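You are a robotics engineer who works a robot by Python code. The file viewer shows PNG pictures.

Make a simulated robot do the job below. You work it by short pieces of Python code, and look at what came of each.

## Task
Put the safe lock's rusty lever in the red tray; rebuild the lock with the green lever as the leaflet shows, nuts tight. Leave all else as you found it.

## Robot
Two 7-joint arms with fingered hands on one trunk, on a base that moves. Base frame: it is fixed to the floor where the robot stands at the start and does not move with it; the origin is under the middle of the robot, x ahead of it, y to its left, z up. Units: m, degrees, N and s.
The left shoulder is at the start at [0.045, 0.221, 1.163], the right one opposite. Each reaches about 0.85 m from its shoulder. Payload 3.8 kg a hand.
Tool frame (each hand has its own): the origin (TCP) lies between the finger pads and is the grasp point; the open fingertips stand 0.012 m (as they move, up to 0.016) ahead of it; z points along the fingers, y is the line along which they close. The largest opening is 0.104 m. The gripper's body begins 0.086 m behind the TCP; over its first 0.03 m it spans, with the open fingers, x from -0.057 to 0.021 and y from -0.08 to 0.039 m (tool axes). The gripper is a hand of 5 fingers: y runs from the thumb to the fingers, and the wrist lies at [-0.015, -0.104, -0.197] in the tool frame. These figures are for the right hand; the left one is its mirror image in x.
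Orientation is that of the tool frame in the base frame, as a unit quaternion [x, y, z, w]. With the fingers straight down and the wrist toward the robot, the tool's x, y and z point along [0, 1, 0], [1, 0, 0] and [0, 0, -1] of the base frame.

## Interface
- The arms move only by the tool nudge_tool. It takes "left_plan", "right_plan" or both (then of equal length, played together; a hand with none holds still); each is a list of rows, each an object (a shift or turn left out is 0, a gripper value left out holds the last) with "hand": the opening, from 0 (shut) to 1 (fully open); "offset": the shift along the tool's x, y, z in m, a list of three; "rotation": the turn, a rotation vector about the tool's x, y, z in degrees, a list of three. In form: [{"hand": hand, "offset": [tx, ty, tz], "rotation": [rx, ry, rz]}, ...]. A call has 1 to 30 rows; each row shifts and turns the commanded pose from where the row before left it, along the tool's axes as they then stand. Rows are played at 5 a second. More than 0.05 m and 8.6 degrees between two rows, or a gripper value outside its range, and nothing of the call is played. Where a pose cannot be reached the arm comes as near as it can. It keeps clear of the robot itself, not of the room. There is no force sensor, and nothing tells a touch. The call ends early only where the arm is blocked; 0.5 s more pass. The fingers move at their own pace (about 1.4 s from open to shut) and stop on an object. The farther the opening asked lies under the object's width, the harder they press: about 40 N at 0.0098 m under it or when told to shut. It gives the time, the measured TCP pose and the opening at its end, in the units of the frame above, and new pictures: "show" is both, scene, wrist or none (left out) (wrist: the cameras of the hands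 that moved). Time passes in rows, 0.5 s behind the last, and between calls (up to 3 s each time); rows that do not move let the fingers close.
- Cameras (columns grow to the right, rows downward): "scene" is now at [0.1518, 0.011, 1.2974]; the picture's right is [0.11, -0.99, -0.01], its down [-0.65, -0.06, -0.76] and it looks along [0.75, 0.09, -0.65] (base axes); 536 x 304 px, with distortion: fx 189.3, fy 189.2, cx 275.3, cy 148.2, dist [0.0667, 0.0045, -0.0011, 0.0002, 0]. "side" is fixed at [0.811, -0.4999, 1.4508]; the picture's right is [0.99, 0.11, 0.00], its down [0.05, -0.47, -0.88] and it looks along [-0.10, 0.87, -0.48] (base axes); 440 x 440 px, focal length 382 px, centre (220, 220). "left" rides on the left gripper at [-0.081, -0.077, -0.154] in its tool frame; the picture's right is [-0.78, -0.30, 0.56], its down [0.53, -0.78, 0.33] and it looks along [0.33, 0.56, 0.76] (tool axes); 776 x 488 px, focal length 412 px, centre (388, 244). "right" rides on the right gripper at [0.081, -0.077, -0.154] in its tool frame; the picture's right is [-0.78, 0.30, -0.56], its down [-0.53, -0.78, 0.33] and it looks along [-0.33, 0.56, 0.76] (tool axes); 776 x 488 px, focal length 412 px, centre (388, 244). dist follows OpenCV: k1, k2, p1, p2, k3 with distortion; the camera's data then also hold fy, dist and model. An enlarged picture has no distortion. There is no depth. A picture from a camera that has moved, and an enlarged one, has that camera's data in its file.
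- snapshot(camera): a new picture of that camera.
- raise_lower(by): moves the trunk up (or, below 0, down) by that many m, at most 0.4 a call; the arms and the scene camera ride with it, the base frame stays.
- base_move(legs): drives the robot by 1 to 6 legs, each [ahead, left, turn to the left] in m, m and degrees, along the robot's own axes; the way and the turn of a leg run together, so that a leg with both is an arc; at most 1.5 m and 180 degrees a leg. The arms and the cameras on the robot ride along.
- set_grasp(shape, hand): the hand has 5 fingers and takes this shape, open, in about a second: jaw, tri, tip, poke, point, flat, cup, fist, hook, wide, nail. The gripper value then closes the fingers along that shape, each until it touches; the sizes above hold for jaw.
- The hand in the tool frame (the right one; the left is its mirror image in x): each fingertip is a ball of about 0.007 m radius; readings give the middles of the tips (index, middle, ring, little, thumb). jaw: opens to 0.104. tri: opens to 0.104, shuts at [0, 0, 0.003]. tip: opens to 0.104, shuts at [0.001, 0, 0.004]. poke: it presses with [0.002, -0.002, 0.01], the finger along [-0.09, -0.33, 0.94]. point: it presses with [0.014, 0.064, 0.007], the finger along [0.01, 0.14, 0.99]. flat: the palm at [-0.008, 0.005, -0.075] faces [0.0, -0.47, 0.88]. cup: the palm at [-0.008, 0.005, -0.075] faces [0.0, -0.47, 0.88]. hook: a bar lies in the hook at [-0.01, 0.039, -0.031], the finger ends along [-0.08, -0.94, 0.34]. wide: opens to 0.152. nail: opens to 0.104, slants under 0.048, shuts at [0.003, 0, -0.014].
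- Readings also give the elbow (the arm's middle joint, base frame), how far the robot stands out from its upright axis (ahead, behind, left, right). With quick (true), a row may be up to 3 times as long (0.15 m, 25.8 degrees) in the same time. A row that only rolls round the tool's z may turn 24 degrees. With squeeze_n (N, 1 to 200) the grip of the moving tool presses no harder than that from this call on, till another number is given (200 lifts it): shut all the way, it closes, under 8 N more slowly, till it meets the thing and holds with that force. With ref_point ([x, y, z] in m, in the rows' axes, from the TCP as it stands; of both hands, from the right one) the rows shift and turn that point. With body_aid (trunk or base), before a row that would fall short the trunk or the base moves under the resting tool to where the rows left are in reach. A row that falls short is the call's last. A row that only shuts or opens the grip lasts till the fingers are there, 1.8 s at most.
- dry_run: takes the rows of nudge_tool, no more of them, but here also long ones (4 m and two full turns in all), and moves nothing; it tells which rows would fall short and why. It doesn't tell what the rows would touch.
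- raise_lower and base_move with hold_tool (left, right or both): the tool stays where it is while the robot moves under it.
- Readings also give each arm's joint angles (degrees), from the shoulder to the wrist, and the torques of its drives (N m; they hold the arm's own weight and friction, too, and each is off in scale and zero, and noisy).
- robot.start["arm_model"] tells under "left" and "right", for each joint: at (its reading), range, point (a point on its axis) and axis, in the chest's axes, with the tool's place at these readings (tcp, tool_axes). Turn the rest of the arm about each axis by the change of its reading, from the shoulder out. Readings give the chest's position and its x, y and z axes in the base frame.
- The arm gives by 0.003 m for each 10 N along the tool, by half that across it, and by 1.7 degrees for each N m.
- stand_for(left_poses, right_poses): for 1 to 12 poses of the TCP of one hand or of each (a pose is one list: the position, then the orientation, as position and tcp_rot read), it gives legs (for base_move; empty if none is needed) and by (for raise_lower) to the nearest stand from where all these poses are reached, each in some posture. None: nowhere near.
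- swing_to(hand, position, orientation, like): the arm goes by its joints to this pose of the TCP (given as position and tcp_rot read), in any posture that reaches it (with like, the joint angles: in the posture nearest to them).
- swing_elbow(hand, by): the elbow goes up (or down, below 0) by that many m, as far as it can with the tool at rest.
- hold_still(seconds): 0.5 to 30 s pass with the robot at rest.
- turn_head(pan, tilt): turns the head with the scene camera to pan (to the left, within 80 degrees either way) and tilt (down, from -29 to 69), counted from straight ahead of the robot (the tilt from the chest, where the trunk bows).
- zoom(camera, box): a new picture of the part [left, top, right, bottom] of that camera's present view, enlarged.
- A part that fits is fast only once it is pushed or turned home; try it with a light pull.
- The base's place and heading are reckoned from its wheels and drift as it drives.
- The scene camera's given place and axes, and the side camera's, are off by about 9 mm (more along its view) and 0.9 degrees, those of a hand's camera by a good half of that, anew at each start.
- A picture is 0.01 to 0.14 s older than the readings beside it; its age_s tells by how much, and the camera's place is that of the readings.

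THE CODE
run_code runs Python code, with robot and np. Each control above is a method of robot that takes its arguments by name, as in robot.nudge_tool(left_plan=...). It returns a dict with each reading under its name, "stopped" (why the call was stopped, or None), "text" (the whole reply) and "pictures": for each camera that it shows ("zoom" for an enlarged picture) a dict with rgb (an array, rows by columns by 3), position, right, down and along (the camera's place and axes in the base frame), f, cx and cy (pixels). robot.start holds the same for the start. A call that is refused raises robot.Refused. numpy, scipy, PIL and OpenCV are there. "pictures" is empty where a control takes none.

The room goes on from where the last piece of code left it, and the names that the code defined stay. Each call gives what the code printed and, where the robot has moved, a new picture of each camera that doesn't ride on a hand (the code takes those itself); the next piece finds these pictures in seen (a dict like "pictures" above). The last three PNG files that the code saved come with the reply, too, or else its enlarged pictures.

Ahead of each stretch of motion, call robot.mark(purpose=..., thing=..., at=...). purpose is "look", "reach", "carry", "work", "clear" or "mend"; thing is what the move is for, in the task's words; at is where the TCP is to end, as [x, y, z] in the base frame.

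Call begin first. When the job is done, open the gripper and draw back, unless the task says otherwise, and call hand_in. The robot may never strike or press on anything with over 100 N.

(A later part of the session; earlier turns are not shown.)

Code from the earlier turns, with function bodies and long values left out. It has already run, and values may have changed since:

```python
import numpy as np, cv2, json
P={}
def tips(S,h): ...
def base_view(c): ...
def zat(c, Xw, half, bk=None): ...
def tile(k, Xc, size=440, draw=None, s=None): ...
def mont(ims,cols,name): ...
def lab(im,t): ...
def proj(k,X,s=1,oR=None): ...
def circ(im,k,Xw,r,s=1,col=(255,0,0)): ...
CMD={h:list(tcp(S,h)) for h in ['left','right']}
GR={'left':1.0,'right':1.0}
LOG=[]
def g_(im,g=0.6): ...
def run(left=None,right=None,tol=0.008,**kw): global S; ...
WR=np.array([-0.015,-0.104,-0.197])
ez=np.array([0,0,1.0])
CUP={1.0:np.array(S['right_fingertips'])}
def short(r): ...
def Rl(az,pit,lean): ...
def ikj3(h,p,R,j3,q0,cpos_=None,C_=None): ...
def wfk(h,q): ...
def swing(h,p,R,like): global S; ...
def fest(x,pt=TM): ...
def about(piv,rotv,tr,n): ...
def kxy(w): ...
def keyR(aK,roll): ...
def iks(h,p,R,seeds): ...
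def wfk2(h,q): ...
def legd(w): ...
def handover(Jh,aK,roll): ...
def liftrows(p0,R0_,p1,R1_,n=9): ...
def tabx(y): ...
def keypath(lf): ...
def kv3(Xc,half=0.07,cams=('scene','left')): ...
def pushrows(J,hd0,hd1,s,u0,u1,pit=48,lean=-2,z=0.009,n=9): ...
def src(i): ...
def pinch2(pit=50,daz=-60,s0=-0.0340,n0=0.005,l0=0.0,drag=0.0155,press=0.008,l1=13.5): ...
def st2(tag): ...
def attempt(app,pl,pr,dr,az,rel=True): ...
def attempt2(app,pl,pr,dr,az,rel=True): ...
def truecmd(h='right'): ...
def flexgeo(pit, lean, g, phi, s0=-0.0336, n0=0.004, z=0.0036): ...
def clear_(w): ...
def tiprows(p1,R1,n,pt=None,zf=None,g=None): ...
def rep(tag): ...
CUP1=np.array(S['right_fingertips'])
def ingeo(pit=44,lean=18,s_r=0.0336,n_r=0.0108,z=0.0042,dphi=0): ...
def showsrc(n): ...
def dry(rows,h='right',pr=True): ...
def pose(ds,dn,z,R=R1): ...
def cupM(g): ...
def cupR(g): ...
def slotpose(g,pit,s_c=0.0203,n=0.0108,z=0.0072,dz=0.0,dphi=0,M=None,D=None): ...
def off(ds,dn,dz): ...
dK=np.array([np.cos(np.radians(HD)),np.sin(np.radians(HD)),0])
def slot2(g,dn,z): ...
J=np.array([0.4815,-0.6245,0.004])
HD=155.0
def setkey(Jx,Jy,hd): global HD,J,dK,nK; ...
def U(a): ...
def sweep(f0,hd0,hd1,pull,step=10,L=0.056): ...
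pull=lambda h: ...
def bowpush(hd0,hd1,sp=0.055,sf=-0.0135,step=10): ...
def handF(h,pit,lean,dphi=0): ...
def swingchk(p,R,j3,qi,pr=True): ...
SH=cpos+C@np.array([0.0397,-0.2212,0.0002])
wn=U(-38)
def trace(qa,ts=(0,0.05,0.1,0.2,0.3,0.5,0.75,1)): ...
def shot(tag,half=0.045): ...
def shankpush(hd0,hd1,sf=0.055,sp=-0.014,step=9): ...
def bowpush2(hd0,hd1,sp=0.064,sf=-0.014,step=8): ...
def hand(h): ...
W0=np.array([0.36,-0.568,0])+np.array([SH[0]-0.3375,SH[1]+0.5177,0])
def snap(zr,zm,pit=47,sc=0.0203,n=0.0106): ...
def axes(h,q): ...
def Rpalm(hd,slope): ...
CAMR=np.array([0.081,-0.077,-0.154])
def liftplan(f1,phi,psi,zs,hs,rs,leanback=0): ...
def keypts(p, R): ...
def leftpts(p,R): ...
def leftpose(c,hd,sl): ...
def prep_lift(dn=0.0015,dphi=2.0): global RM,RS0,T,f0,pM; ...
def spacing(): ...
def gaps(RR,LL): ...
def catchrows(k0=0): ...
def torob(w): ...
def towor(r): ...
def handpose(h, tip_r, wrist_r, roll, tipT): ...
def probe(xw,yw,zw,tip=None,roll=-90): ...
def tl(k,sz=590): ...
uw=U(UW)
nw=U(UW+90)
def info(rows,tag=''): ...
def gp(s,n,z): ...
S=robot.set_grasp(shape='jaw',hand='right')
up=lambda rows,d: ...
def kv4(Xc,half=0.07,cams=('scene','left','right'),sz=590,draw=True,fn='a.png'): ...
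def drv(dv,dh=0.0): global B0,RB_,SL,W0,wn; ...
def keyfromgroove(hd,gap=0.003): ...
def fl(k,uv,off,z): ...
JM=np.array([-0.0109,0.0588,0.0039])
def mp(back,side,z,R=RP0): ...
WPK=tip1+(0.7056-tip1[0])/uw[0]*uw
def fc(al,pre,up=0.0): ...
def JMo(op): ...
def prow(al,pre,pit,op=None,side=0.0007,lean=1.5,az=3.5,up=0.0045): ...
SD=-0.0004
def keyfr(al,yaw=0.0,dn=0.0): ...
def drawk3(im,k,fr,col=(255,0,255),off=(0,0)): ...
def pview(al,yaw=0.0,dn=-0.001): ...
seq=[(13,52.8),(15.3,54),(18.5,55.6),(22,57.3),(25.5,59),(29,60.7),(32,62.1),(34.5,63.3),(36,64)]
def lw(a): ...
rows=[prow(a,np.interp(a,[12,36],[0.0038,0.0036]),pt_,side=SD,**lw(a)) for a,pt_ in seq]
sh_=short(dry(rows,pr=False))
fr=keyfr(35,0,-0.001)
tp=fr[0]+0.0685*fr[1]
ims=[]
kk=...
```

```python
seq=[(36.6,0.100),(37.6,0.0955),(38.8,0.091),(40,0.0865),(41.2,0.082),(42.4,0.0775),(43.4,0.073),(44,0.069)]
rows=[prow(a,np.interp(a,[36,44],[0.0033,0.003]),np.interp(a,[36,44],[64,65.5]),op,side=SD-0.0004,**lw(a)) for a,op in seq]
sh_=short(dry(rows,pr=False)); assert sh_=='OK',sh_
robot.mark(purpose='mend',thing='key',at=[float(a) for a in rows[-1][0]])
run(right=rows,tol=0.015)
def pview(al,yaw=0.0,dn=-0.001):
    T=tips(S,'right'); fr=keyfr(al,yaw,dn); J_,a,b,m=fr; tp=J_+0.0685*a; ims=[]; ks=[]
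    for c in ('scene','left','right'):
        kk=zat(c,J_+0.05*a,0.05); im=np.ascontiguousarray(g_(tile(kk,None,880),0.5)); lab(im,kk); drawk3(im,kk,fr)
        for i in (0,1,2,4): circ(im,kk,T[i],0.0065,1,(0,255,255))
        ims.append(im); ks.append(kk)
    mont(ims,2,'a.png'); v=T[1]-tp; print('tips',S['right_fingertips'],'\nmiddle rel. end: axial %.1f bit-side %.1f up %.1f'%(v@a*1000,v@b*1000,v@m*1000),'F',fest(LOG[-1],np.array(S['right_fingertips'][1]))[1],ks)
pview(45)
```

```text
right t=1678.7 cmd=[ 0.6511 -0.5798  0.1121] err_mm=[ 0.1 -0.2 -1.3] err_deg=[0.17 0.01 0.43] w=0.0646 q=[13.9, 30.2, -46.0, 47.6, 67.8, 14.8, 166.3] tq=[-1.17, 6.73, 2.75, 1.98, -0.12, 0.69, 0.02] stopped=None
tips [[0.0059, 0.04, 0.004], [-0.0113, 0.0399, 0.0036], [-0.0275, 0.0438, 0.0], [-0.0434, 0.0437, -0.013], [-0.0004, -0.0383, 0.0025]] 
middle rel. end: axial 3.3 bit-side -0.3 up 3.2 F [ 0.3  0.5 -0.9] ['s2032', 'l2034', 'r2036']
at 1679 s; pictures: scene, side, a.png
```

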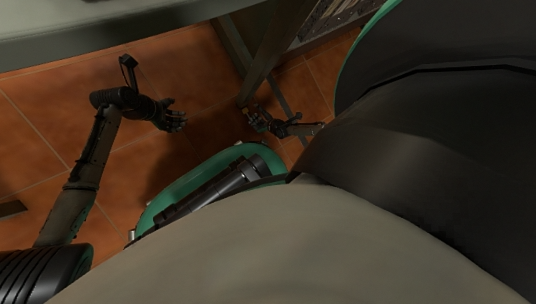

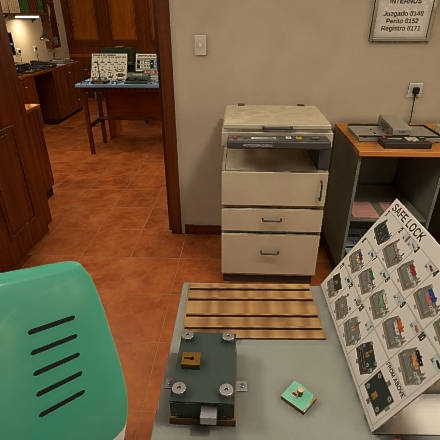

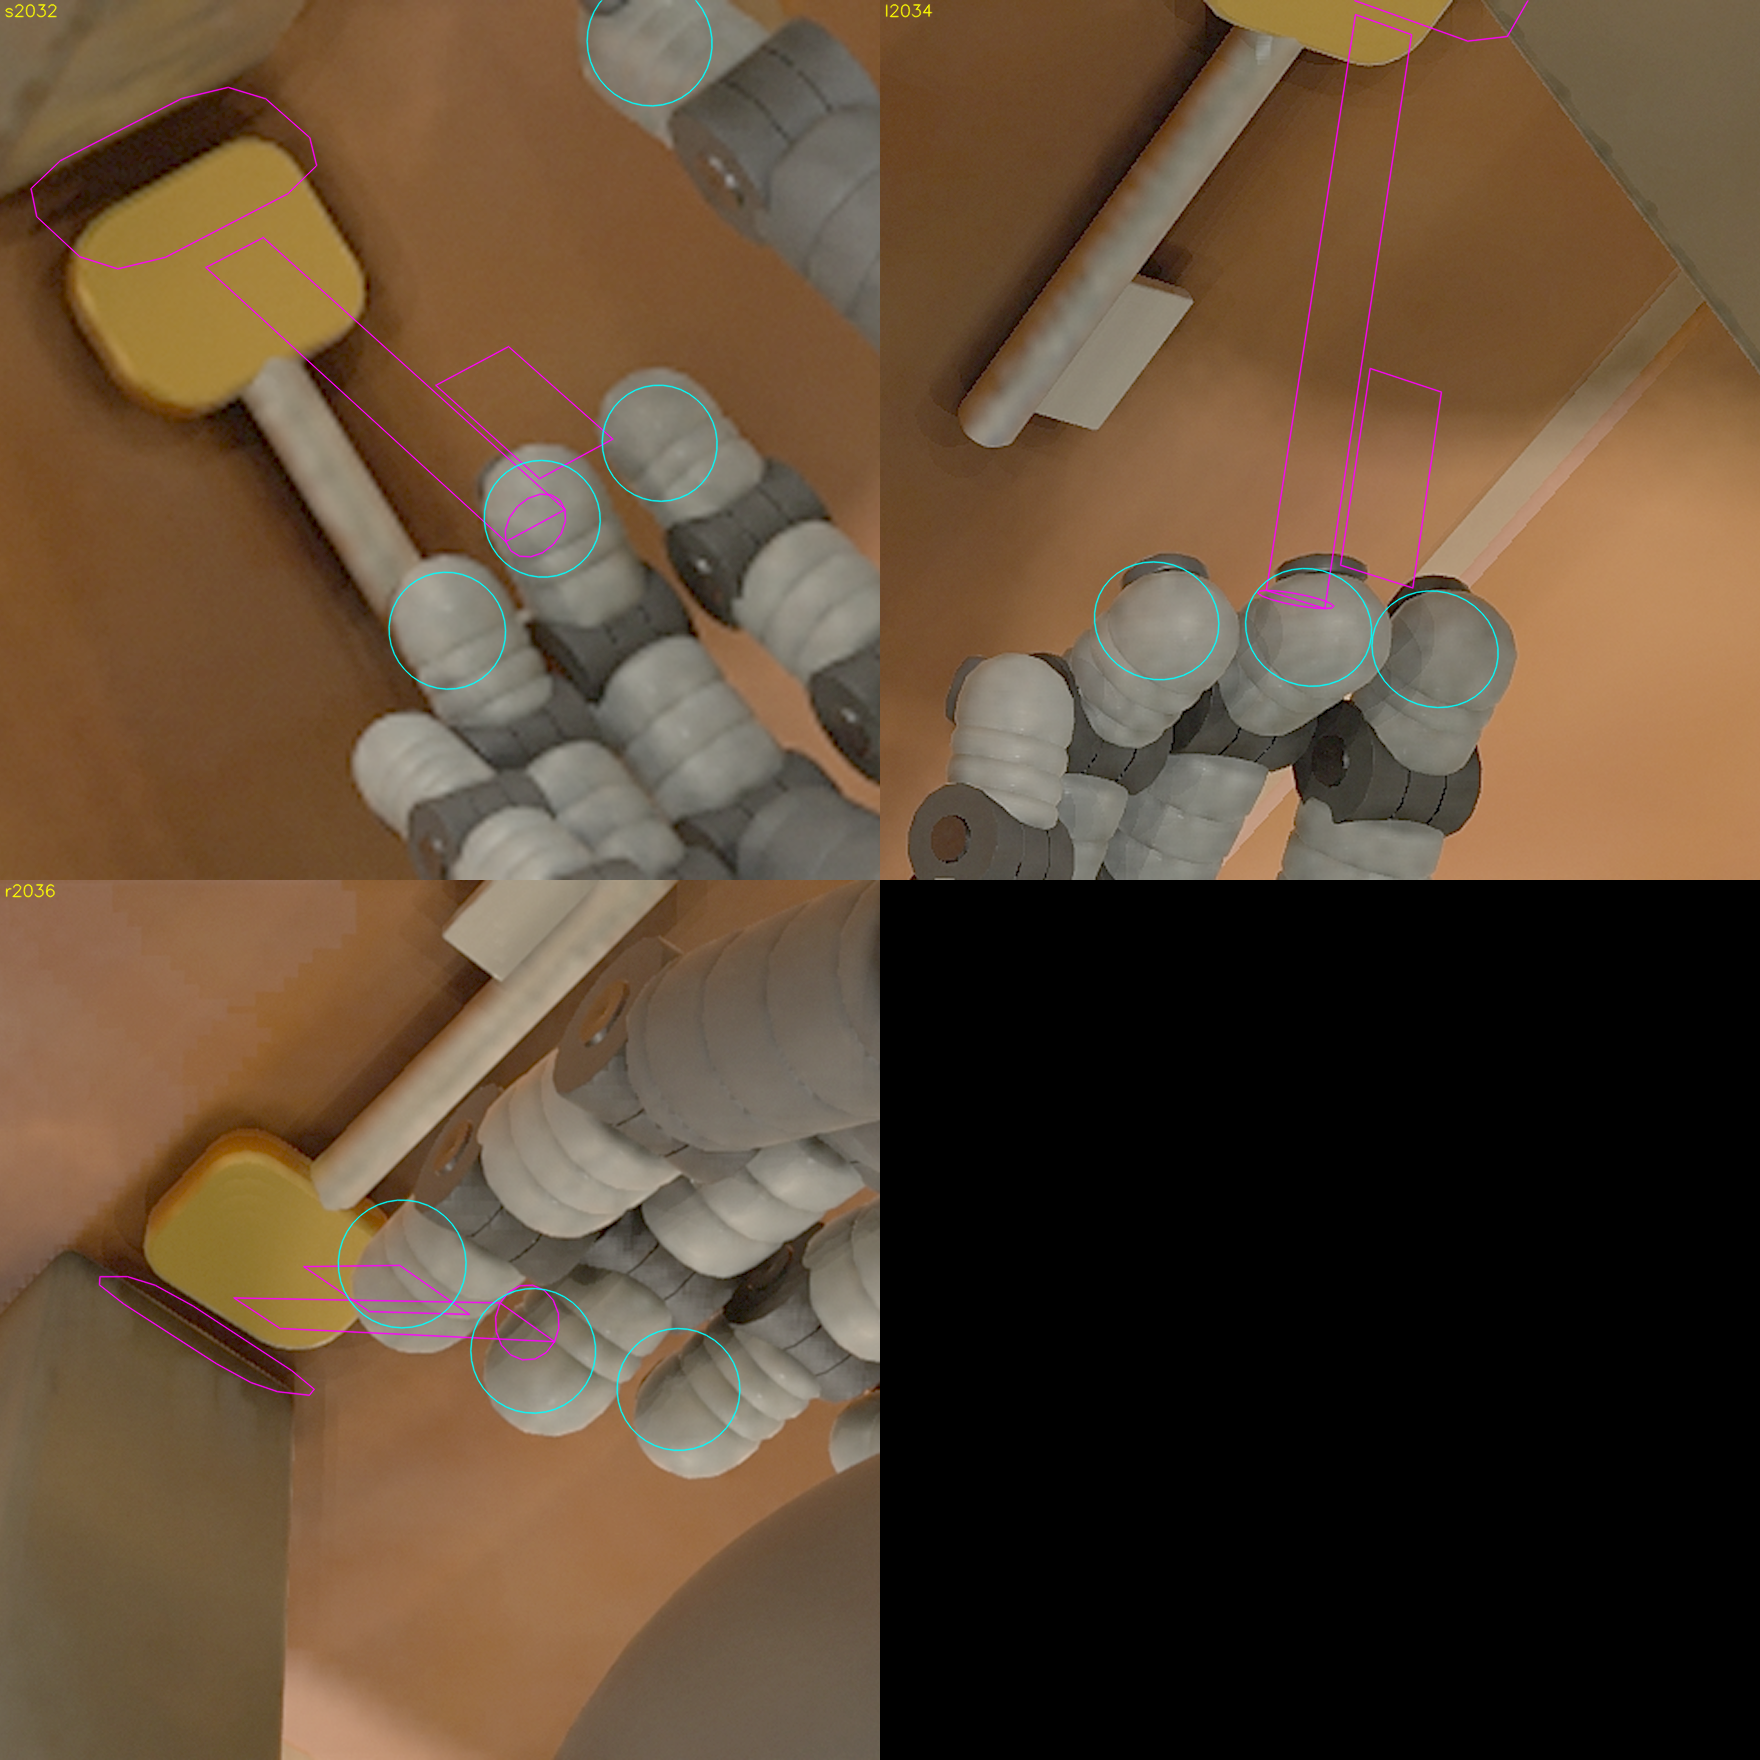

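```python
print({g:np.round(CUP[g],4).tolist() for g in sorted(CUP)})
Xk=np.array([0.652,-0.567,0.004]); ims=[]; kk=[]
for c in ('scene','left','right'):
    k=zat(c,Xk,0.065); im=np.ascontiguousarray(g_(tile(k,None,880),0.55)); lab(im,k); ims.append(im); kk.append(k)
mont(ims,2,'a.png'); print(kk)
def crow(al,pre,pit,g=None,side=0.0,lean=-2,az=20,up=0.003):
    R=Rl(az,pit,lean); return (fc(al,pre,up)+side*nw-R@cupM(1.0 if g is None else g),R,g)
HP_=np.array([[x,y,z] for x in (-0.045,-0.01) for y,z in ((0.045,-0.095),(0.085,-0.065))]+[CUP1[3]])
for az,ln in ((3.5,-2),(20,-2),(28,0),(20,-6)):
    q=np.array([22,4,15,30,25,-18,145.]); print('az',az,'lean',ln)
    for a,pt_ in ((0,47),(12,53),(30,61),(48,68),(62,72)):
        r=crow(a,0.003,pt_,lean=ln,az=az); w=r[0]+r[1]@WR; q,e=ikj3('right',r[0],r[1],15,q)
        print('  ',a,round(float(np.linalg.norm(w-SH)),4),int((w-W0)@wn*1000),int(((HP_@r[1].T+r[0]-W0)@wn).min()*1000),np.round(q).astype(int),'cam',np.round(r[0]+r[1]@CAMR,3),'th',np.round(r[0]+r[1]@CUP1[4],3))
```

```text
{0.02: [[0.0137, 0.0563, 0.0001], [-0.0088, 0.063, 0.0072], [-0.0325, 0.0561, 0.0013], [-0.0544, 0.0403, -0.0161], [0.0522, 0.0407, -0.0352]], 0.2: [[0.0143, 0.0697, -0.0038], [-0.0092, 0.0768, 0.0031], [-0.034, 0.0703, -0.0032], [-0.0584, 0.0518, -0.0189], [0.0542, 0.0402, -0.0352]], 0.4: [[0.016, 0.0784, -0.0102], [-0.0089, 0.0888, -0.0033], [-0.0359, 0.0809, -0.0092], [-0.0599, 0.0613, -0.0237], [0.0527, 0.041, -0.0348]], 0.6: [[0.0181, 0.0883, -0.0172], [-0.009, 0.098, -0.0101], [-0.0358, 0.0883, -0.0162], [-0.062, 0.069, -0.0282], [0.0539, 0.0414, -0.0349]], 0.8: [[0.0177, 0.094, -0.0215], [-0.0087, 0.1031, -0.0159], [-0.0371, 0.0954, -0.021], [-0.0627, 0.0721, -0.0334], [0.0539, 0.0414, -0.0349]], 1.0: [[0.0185, 0.0983, -0.0282], [-0.0091, 0.1098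, -0.0248], [-0.0377, 0.0972, -0.0238], [-0.0638, 0.0756, -0.0386], [0.0527, 0.0407, -0.035]]}
['s2038', 'l2040', 'r2042']
az 3.5 lean -2
   0 0.6118 110 61 [ 25   6  15  33  29 -22 144] cam [ 0.647 -0.665  0.229] th [ 0.652 -0.632  0.063]
   12 0.5867 90 59 [ 14   4  15  50  33 -23 143] cam [ 0.625 -0.666  0.251] th [ 0.648 -0.632  0.087]
   30 0.5594 70 58 [  5   3  15  63  43 -20 135] cam [ 0.604 -0.667  0.278] th [ 0.65  -0.632  0.119]
   48 0.5436 59 64 [  0   2  15  70  57 -17 123] cam [ 0.596 -0.668  0.295] th [ 0.66  -0.631  0.144]
   62 0.5378 60 74 [ -1   2  15  72  67 -15 114] cam [ 0.599 -0.667  0.304] th [ 0.675 -0.631  0.157]
az 20 lean -2
   0 0.611 107 53 [ 25   5  15  34  32 -25 125] cam [ 0.672 -0.65   0.229] th [ 0.668 -0.616  0.063]
   12 0.5874 93 53 [ 14   4  15  50  40 -27 121] cam [ 0.652 -0.658  0.251] th [ 0.664 -0.619  0.087]
   30 0.5623 81 58 [  6   5  15  62  54 -26 111] cam [ 0.633 -0.668  0.278] th [ 0.667 -0.621  0.119]
   48 0.5486 77 67 [  1   5  15  68  69 -26 100] cam [ 0.626 -0.676  0.295] th [ 0.678 -0.623  0.144]
   62 0.5441 82 78 [  0   6  15  69  77 -26  94] cam [ 0.631 -0.68   0.304] th [ 0.693 -0.623  0.157]
az 28 lean 0
   0 0.6085 96 47 [ 24   4  15  36  28 -24 120] cam [ 0.679 -0.633  0.232] th [ 0.674 -0.606  0.065]
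   12 0.5856 86 47 [ 14   3  15  51  38 -27 114] cam [ 0.66  -0.644  0.254] th [ 0.67  -0.609  0.089]
   30 0.5617 78 53 [  5   4  15  62  54 -27 103] cam [ 0.643 -0.659  0.281] th [ 0.673 -0.612  0.121]
   48 0.5491 79 65 [  1   6  15  68  69 -28  92] cam [ 0.638 -0.67   0.299] th [ 0.684 -0.615  0.146]
   62 0.5454 86 79 [  1   7  15  69  77 -29  86] cam [ 0.643 -0.676  0.307] th [ 0.699 -0.616  0.159]
az 20 lean -6
   0 0.6161 123 56 [ 28   8  15  28  42 -28 117] cam [ 0.678 -0.664  0.221] th [ 0.67  -0.62   0.058]
   12 0.5927 109 55 [ 16   7  15  47  47 -30 116] cam [ 0.657 -0.672  0.244] th [ 0.666 -0.622  0.082]
   30 0.5678 97 60 [  7   7  15  60  60 -30 109] cam [ 0.638 -0.683  0.27 ] th [ 0.668 -0.625  0.114]
   48 0.5542 93 72 [  3   8  15  66  73 -30 100] cam [ 0.631 -0.69   0.288] th [ 0.679 -0.627  0.139]
   62 0.5498 97 83 [  2   8  15  67  80 -30  95] cam [ 0.636 -0.694  0.296] th [ 0.694 -0.628  0.152]
at 1679 s; pictures: a.png
```

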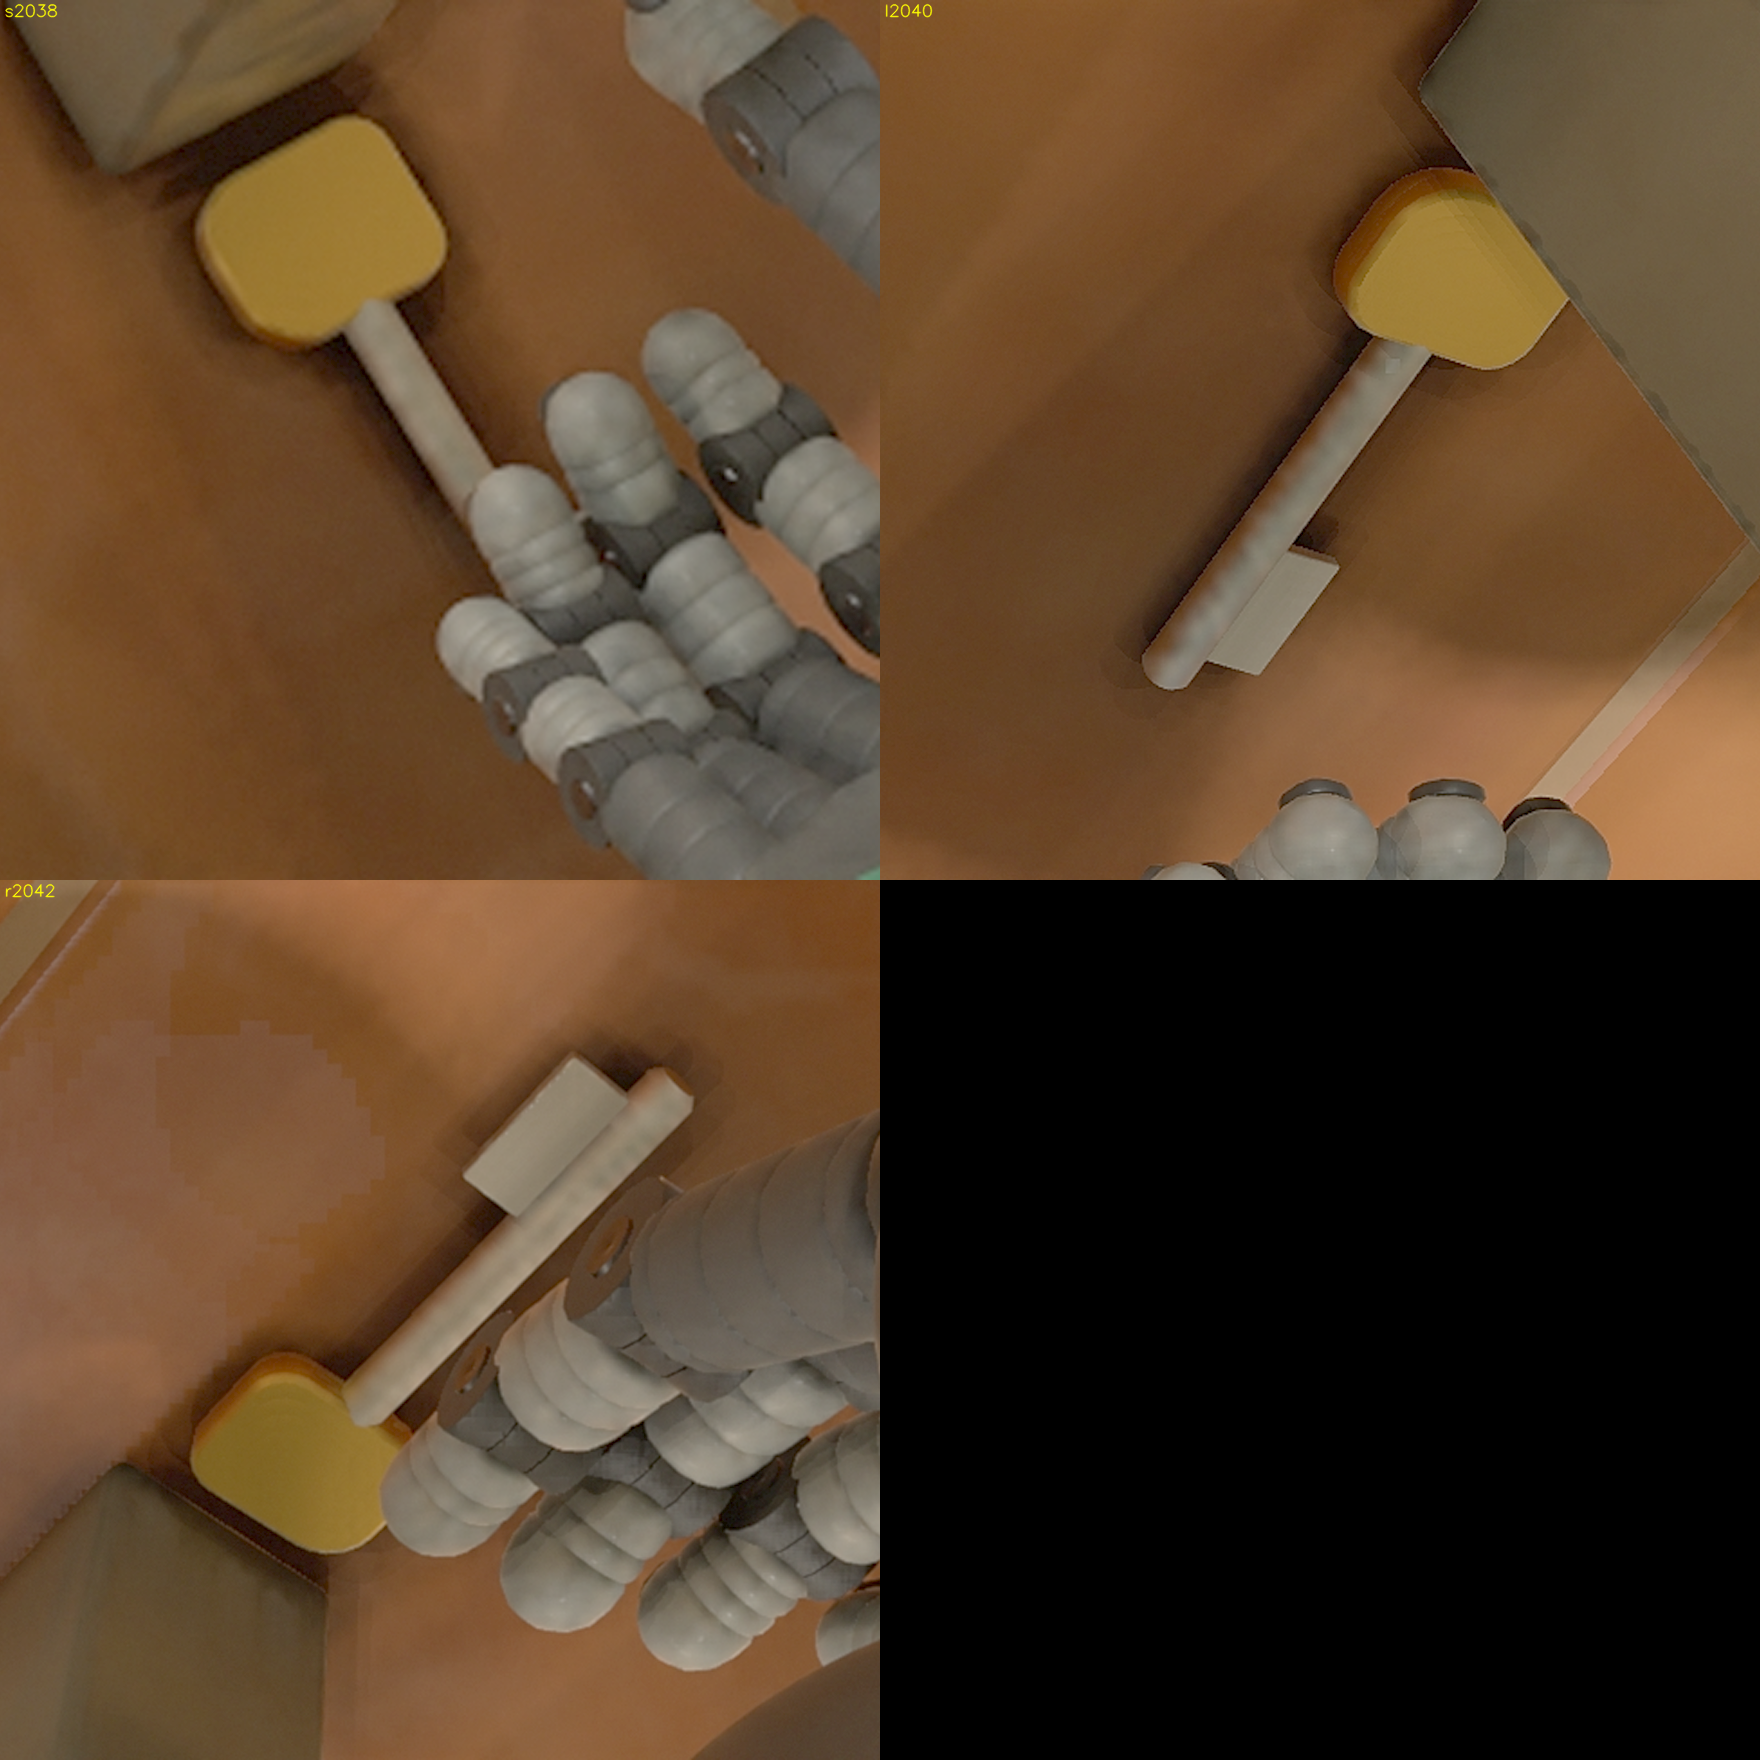

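```python
o=[]
for k,of,ju,ax in (('s2038',(2,-4),(368,312),(478,488)),('l2040',(4,0),(522,343),(283,680)),('r2042',(8,-5),(360,522),(680,203))):
    a=fl(k,ju,of,0.004); b=fl(k,ax,of,0.004); h=np.degrees(np.arctan2(*(b-a)[[1,0]]))%360; o.append((a,h)); print(k,np.round(a,4),np.round(b,4),round(h,1))
Jm=np.mean([x[0] for x in o],0); setkey(Jm[0],Jm[1],float(np.mean([x[1] for x in o[1:]]+[o[0][1]]))); tip1=J+0.0685*dK; print(J,HD,tip1)
MC1=cupM(1.0); AZ_=12; RC0=Rl(AZ_,47,-2)
def cp_(back,side,z,R=RC0): x=tip1+back*dK+side*nw; x[2]=z; return (x-R@MC1,R,None)
ph=cp_(0.016,0,0.03); q,e=ikj3('right',ph[0],ph[1],15,np.array([22,4,15,30,25,-18,135.])); print(np.round(q),e)
qn=np.array(S['right_joint angles'],float)
for t in np.linspace(0,1,7):
    p,R,_=wfk('right',qn+(q-qn)*t); X_=CUP1@R.T+p; print(np.round(X_[1],3),'min z',round(X_[:,2].min(),3),'max x',round(X_[:,0].max(),3),'cam',np.round(p+R@CAMR,3),int((p+R@WR-W0)@wn*1000))
```

```text
s2038 [ 0.6722 -0.5668  0.004 ] [ 0.6431 -0.5696  0.004 ] 185.4
l2040 [ 0.6711 -0.5666  0.004 ] [ 0.6039 -0.5734  0.004 ] 185.8
r2042 [ 0.6727 -0.5652  0.004 ] [ 0.6041 -0.5705  0.004 ] 184.5
[ 0.672  -0.5662  0.004 ] 185.24598382234458 [ 0.6038 -0.5724  0.004 ]
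[ 14.   4.  15.  51.  27. -30. 140.] 2.962076019488214e-11
[ 0.582 -0.573  0.024] min z 0.024 max x 0.609 cam [ 0.553 -0.682  0.242] 34
[ 0.609 -0.554  0.022] min z 0.022 max x 0.639 cam [ 0.587 -0.662  0.242] 47
[ 0.628 -0.546  0.023] min z 0.023 max x 0.662 cam [ 0.615 -0.651  0.244] 62
[ 0.638 -0.547  0.024] min z 0.024 max x 0.675 cam [ 0.635 -0.647  0.248] 75
[ 0.635 -0.554  0.026] min z 0.026 max x 0.677 cam [ 0.647 -0.649  0.252] 87
[ 0.619 -0.564  0.027] min z 0.027 max x 0.666 cam [ 0.649 -0.655  0.253] 94
[ 0.588 -0.574  0.029] min z 0.029 max x 0.641 cam [ 0.64  -0.663  0.252] 96
at 1679 s; pictures: none, as the robot has not moved
```

```python
ph=cp_(0.018,0,0.04); q,e=ikj3('right',ph[0],ph[1],15,q)
rows=[cp_(0.016,0,0.03),cp_(0.014,0,0.018),cp_(0.0125,0,0.0115),cp_(0.012,0,0.0085)]
robot.mark(purpose='mend',thing='key',at=[float(a) for a in rows[-1][0]])
S=robot.set_grasp(shape='cup',hand='right'); GR['right']=1.0; print(S['stopped'],S['right_fingertips'])
swing('right',ph[0],ph[1],q); assert not S['stopped']
CMD['right']=list(truecmd()); run(right=rows); st2('line')
print(kv4(J+0.025*dK,0.07,sz=590)); print(kv4(tip1+0.004*dK+0.002*ez,0.022,sz=590,fn='b.png'))
```

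```text
None [[0.0186, 0.0974, -0.0271], [-0.0109, 0.1058, -0.019], [-0.0369, 0.0982, -0.0261], [-0.0624, 0.0728, -0.0349], [0.0564, 0.0363, -0.0336]]
right t=1681.8 cmd=[ 0.6787 -0.566   0.1033] err_mm=[-1.   1.4  1. ] err_deg=[-0.09  0.03 -0.1 ] w=0.0601 q=[11.8, 2.1, 17.6, 56.8, 24.0, -32.7, 140.6] tq=[0.51, 3.1, 2.52, 4.62, 0.39, 0.17, -0.08] stopped=None
right t=1683.1 cmd=[ 0.6846 -0.5655  0.0718] err_mm=[-0.   2.1  0.3] err_deg=[-0.03  0.    0.19] w=0.0601 q=[21.2, 4.7, 16.3, 38.3, 30.9, -24.5, 133.2] tq=[1.47, 4.41, 1.85, 3.08, -0.24, 0.15, 0.12] stopped=None
line tool mid [-0.0093, 0.1098, -0.024] ring [-0.038, 0.1012, -0.0278] sp 30.2 | mid (80.3, -1.8, 8.5) ring (80.7, -30.4, 18.4) | lean -2.0 pitch 47.0
['s2044', 'l2046', 'r2048']
['s2050', 'l2052', 'r2054']
at 1683 s; pictures: scene, side, a.png, b.png
```

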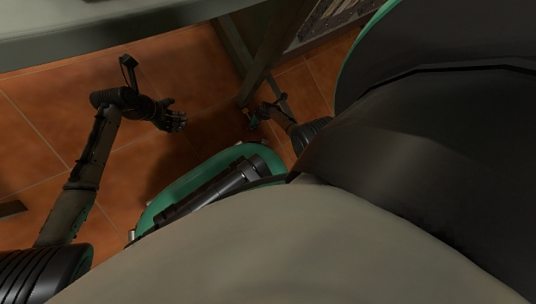

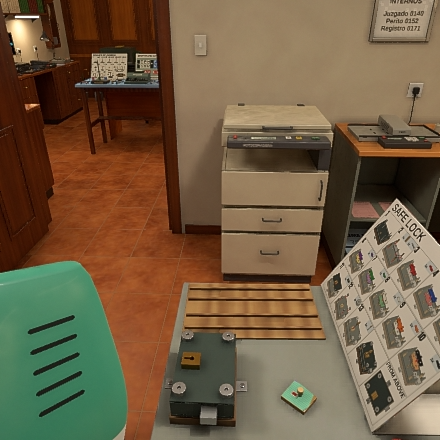

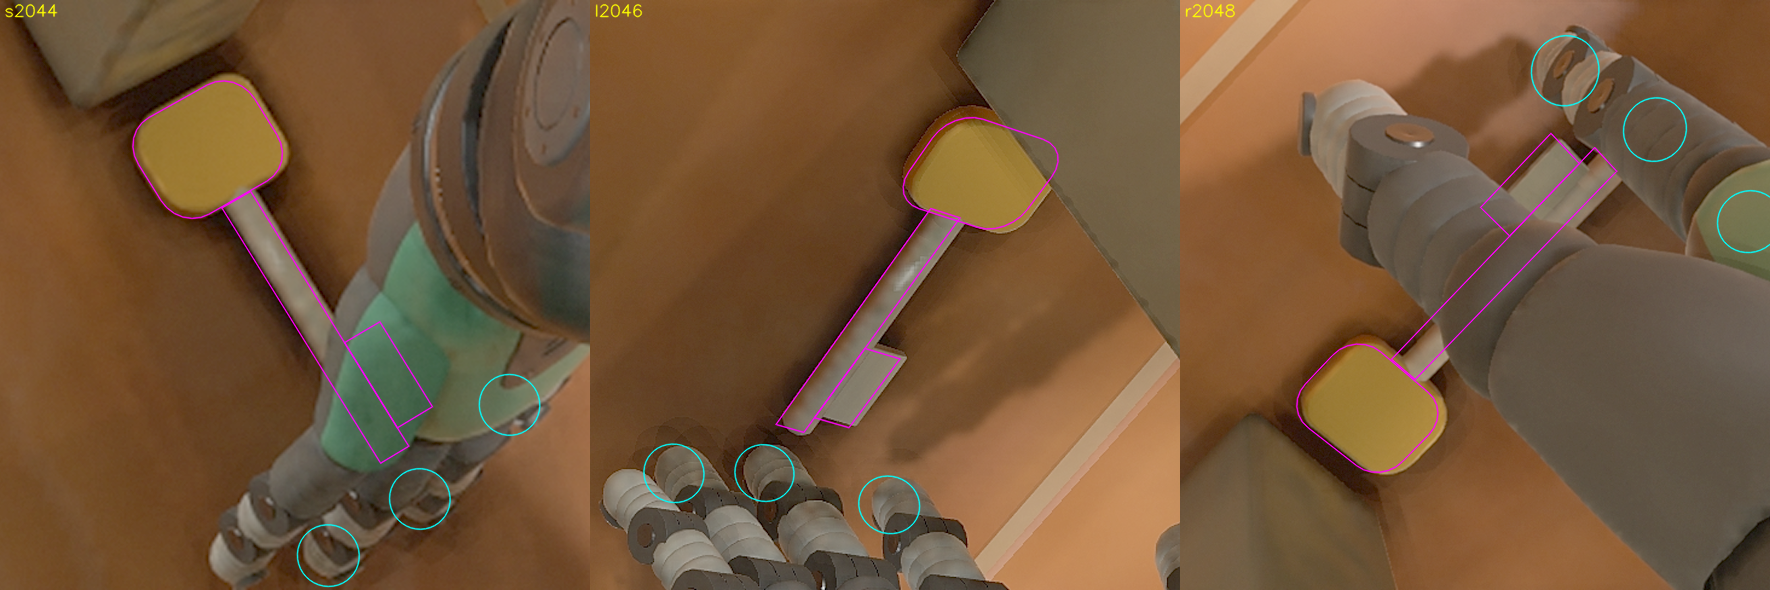

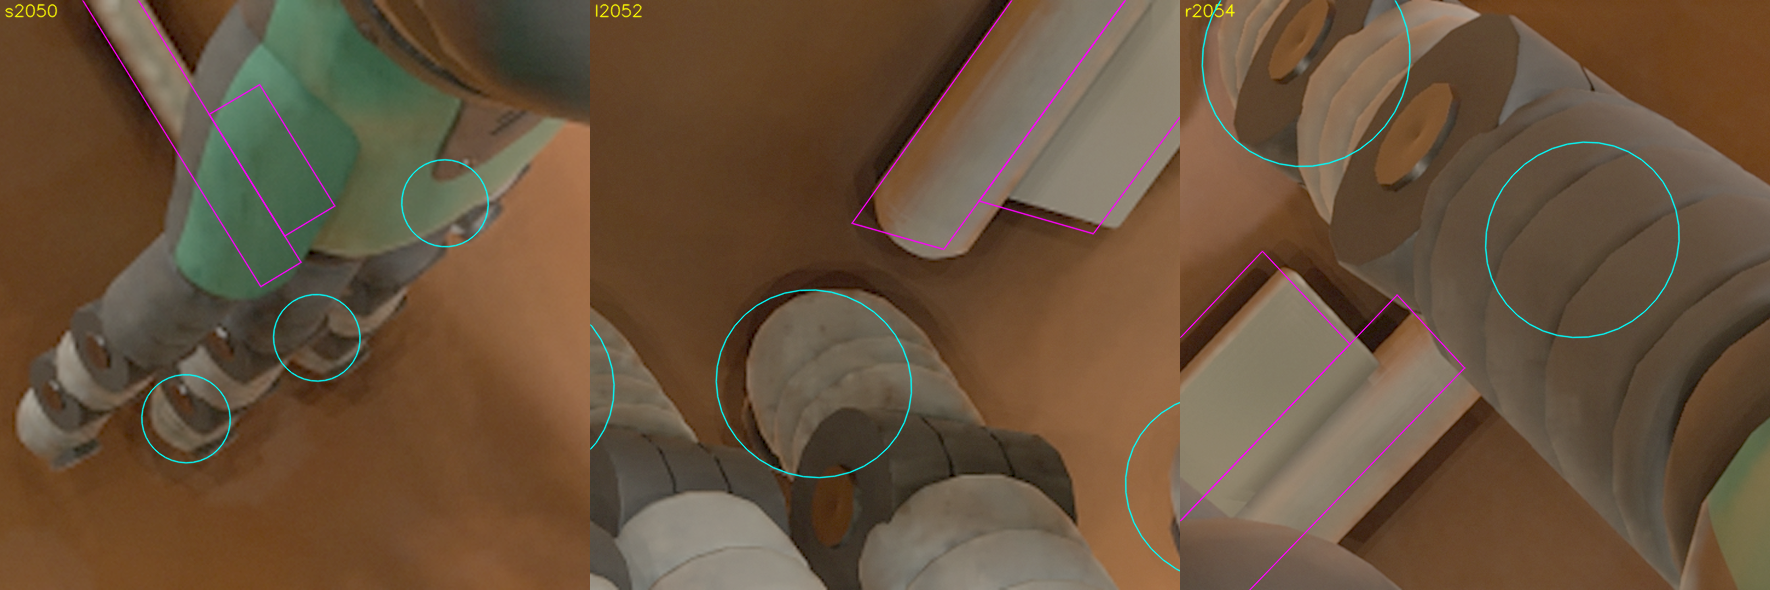

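```python
MC1=np.array([-0.0093,0.1097,-0.024])
WPK=np.array([0.7056,-0.5637,0.0]); ALK=0.1005
def cupP(g):
    gs=[0.02,0.2,0.35,0.5,0.7,1.0]; V=np.array([[-0.0088,0.063,0.0065],cupM(0.2),cupM(0.35),cupM(0.5),cupM(0.7),MC1]); return np.array([np.interp(g,gs,V[:,j]) for j in range(3)])
def crow(al,pre,pit,g=None,side=-0.0014,lean=-2,az=12,up=0.003):
    R=Rl(az,pit,lean); return (fc(al,pre,up)+side*nw-R@cupP(1.0 if g is None else g),R,g)
CMD['right']=list(truecmd())
rows=[cp_(0.0105,-0.0017,0.0074),cp_(0.0065,-0.0017,0.007),cp_(0.002,-0.0012,0.007),crow(-0.05,-0.0005,47,side=-0.0021),crow(-0.2,0.003,47,side=-0.0016),crow(-0.3,0.005,47)]
print([np.round((r[0]+r[1]@MC1)*1000,1).tolist() for r in rows])
As=[0.5,2.2,5,9,14,19.5,25,30.5,36,41,45,48,49.6,50]
rows+=[crow(a,np.interp(a,[0,20,35,50],[0.0052,0.0046,0.0037,0.003]),47+31*a/50,side=np.interp(a,[0,15],[-0.0014,-0.001])) for a in As]
r=rows[-1]; w=r[0]+r[1]@WR; print(np.round(w,3),int((w-W0)@wn*1000),ikj3('right',r[0],r[1],15,q)[0].round())
sh_=short(dry(rows,pr=False)); assert sh_=='OK',sh_
robot.mark(purpose='mend',thing='key',at=[float(a) for a in rows[-1][0]])
run(right=rows,tol=0.015); pview(52,0,0)
```

```text
[[593.4, -575.1, 7.4], [597.4, -574.7, 7.0], [601.8, -573.8, 7.0], [604.9, -572.0, 6.9], [608.4, -571.2, 6.7], [610.4, -570.9, 6.5]]
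[ 0.521 -0.597  0.324] 42 [ -1.   5.  15.  63. 112. -22.  64.]
right t=1687.5 cmd=[ 0.6903 -0.5715  0.1811] err_mm=[ 0.6 -0.4  0.7] err_deg=[-0.05  0.13  0.03] w=0.0601 q=[-1.1, 3.6, 16.6, 63.7, 109.6, -22.7, 65.0] tq=[-1.48, 2.87, 2.93, 4.39, 0.36, -0.49, 0.09] stopped=None
tips [[0.0186, 0.099, -0.0283], [-0.0093, 0.1098, -0.024], [-0.038, 0.1012, -0.0278], [-0.0641, 0.0748, -0.0368], [0.054, 0.0399, -0.0343]] 
middle rel. end: axial 3.9 bit-side 1.5 up 0.4 F [ 0.1 -0.4 -1.4] ['s2056', 'l2058', 'r2060']
at 1688 s; pictures: scene, side, a.png
```

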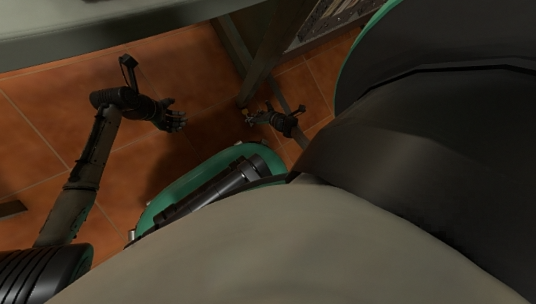

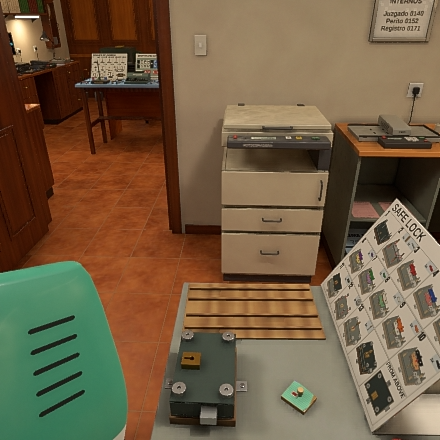

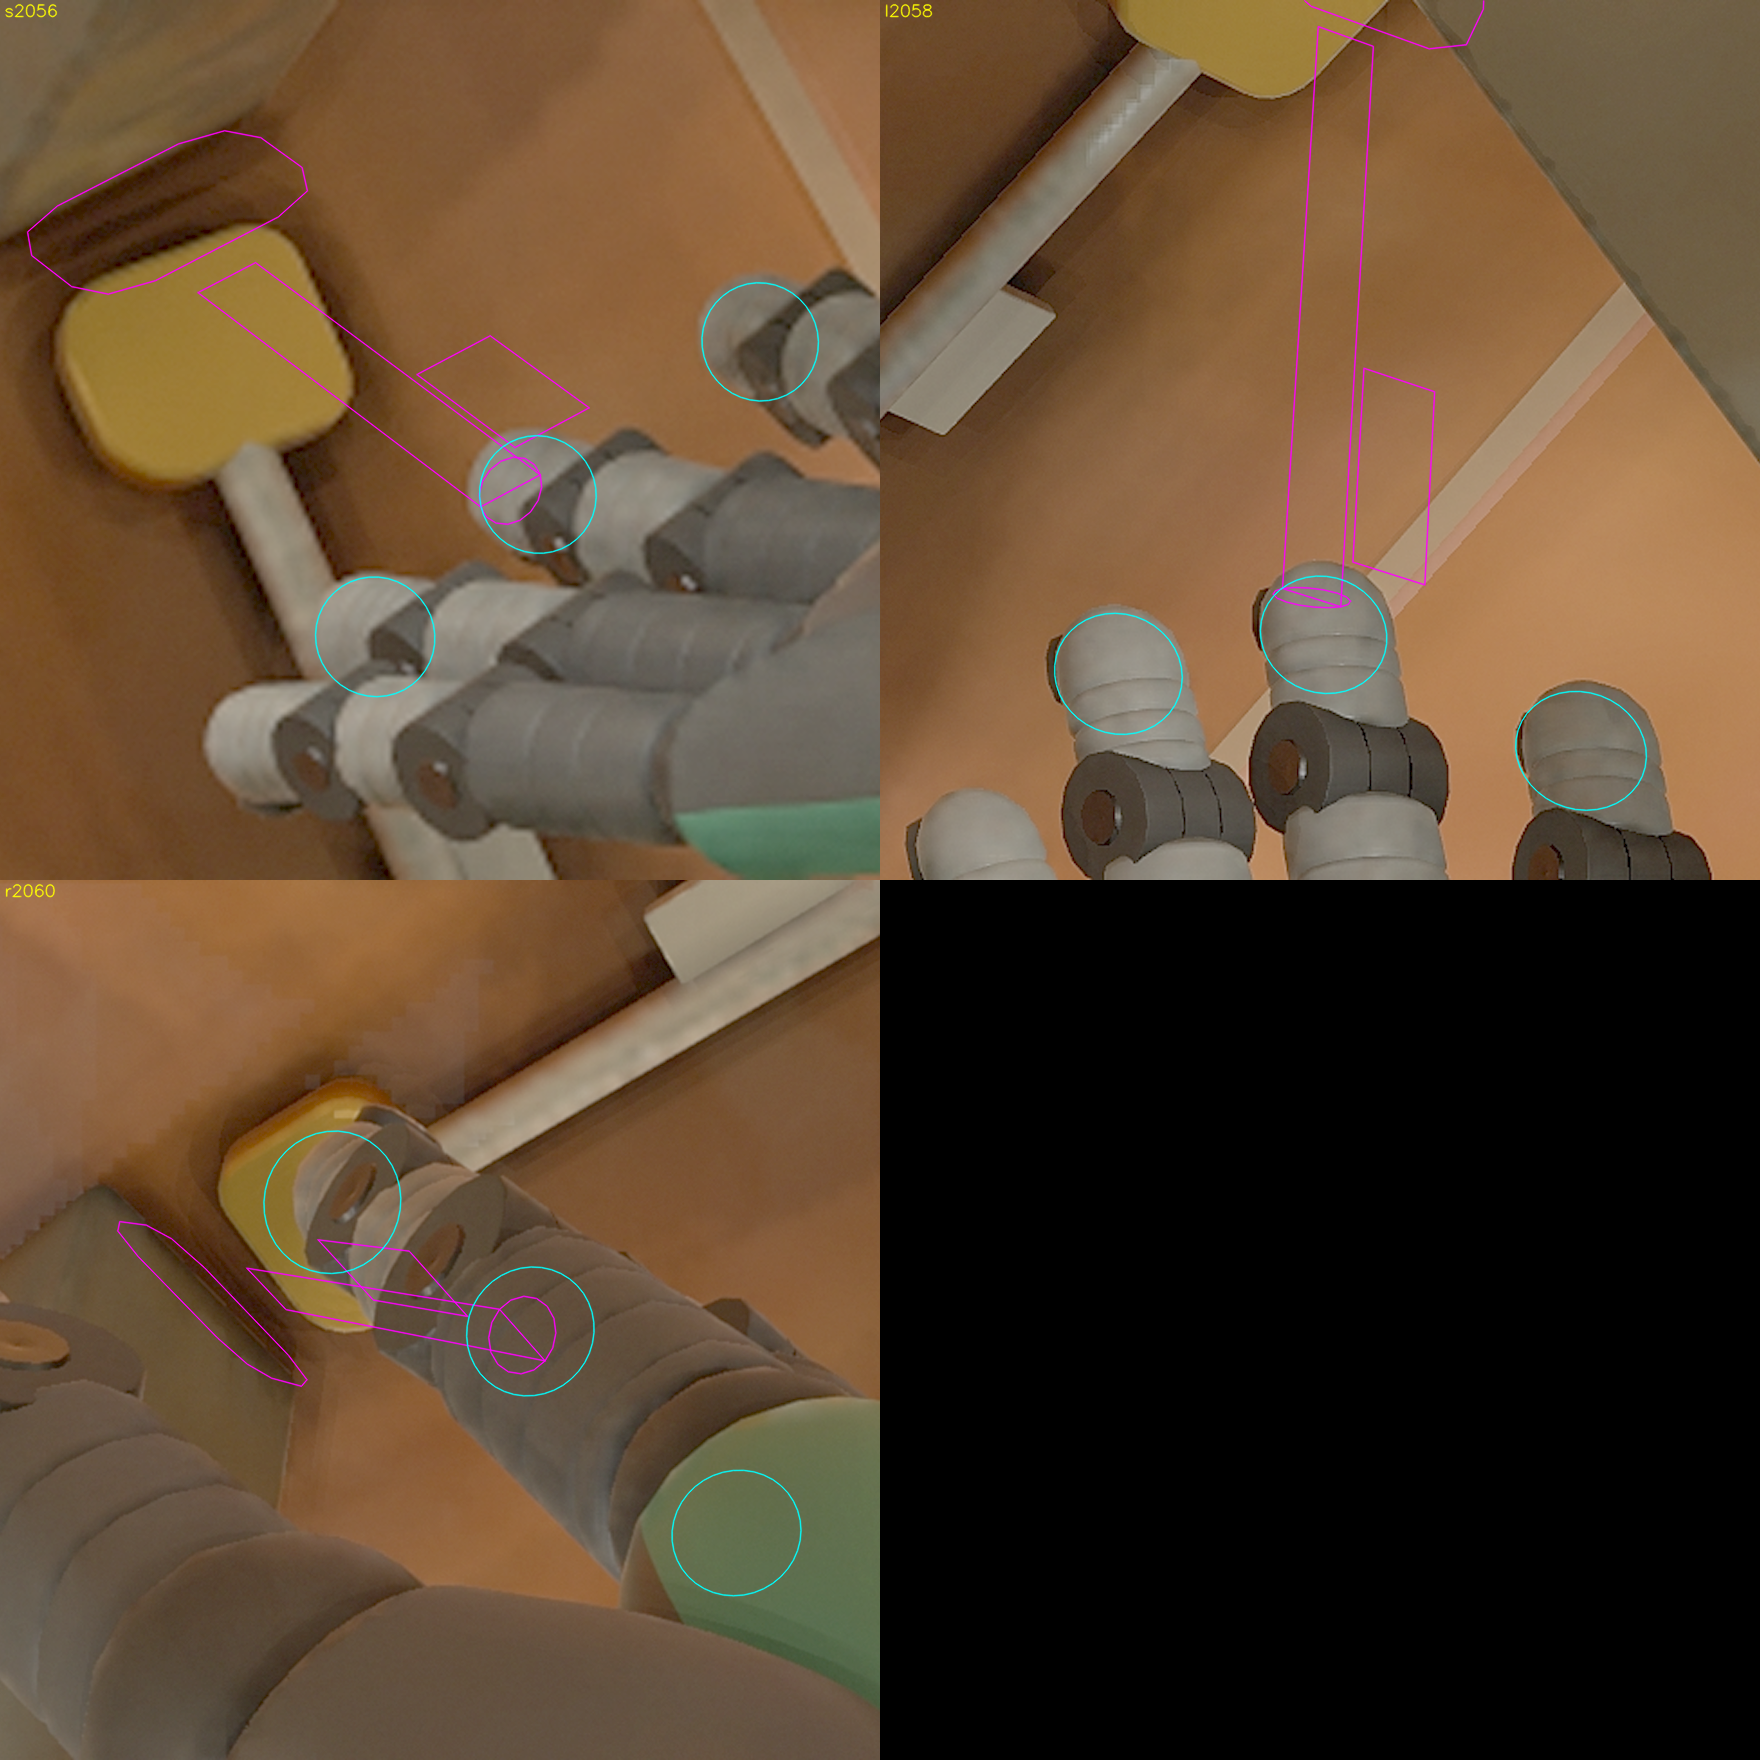

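```python
Xk=np.array([0.66,-0.567,0.004]); ims=[]; kk=[]
for c in ('scene','left','right'):
    k=zat(c,Xk,0.07); im=np.ascontiguousarray(g_(tile(k,None,880),0.55)); lab(im,k); ims.append(im); kk.append(k)
k=zat('scene',np.array([0.72,-0.57,0.12]),0.2); im=np.ascontiguousarray(g_(tile(k,None,880),0.55)); lab(im,k); ims.append(im); kk.append(k)
mont(ims,2,'a.png'); print(kk)
```

```text
['s2062', 'l2064', 'r2066', 's2068']
at 1688 s; pictures: a.png
```

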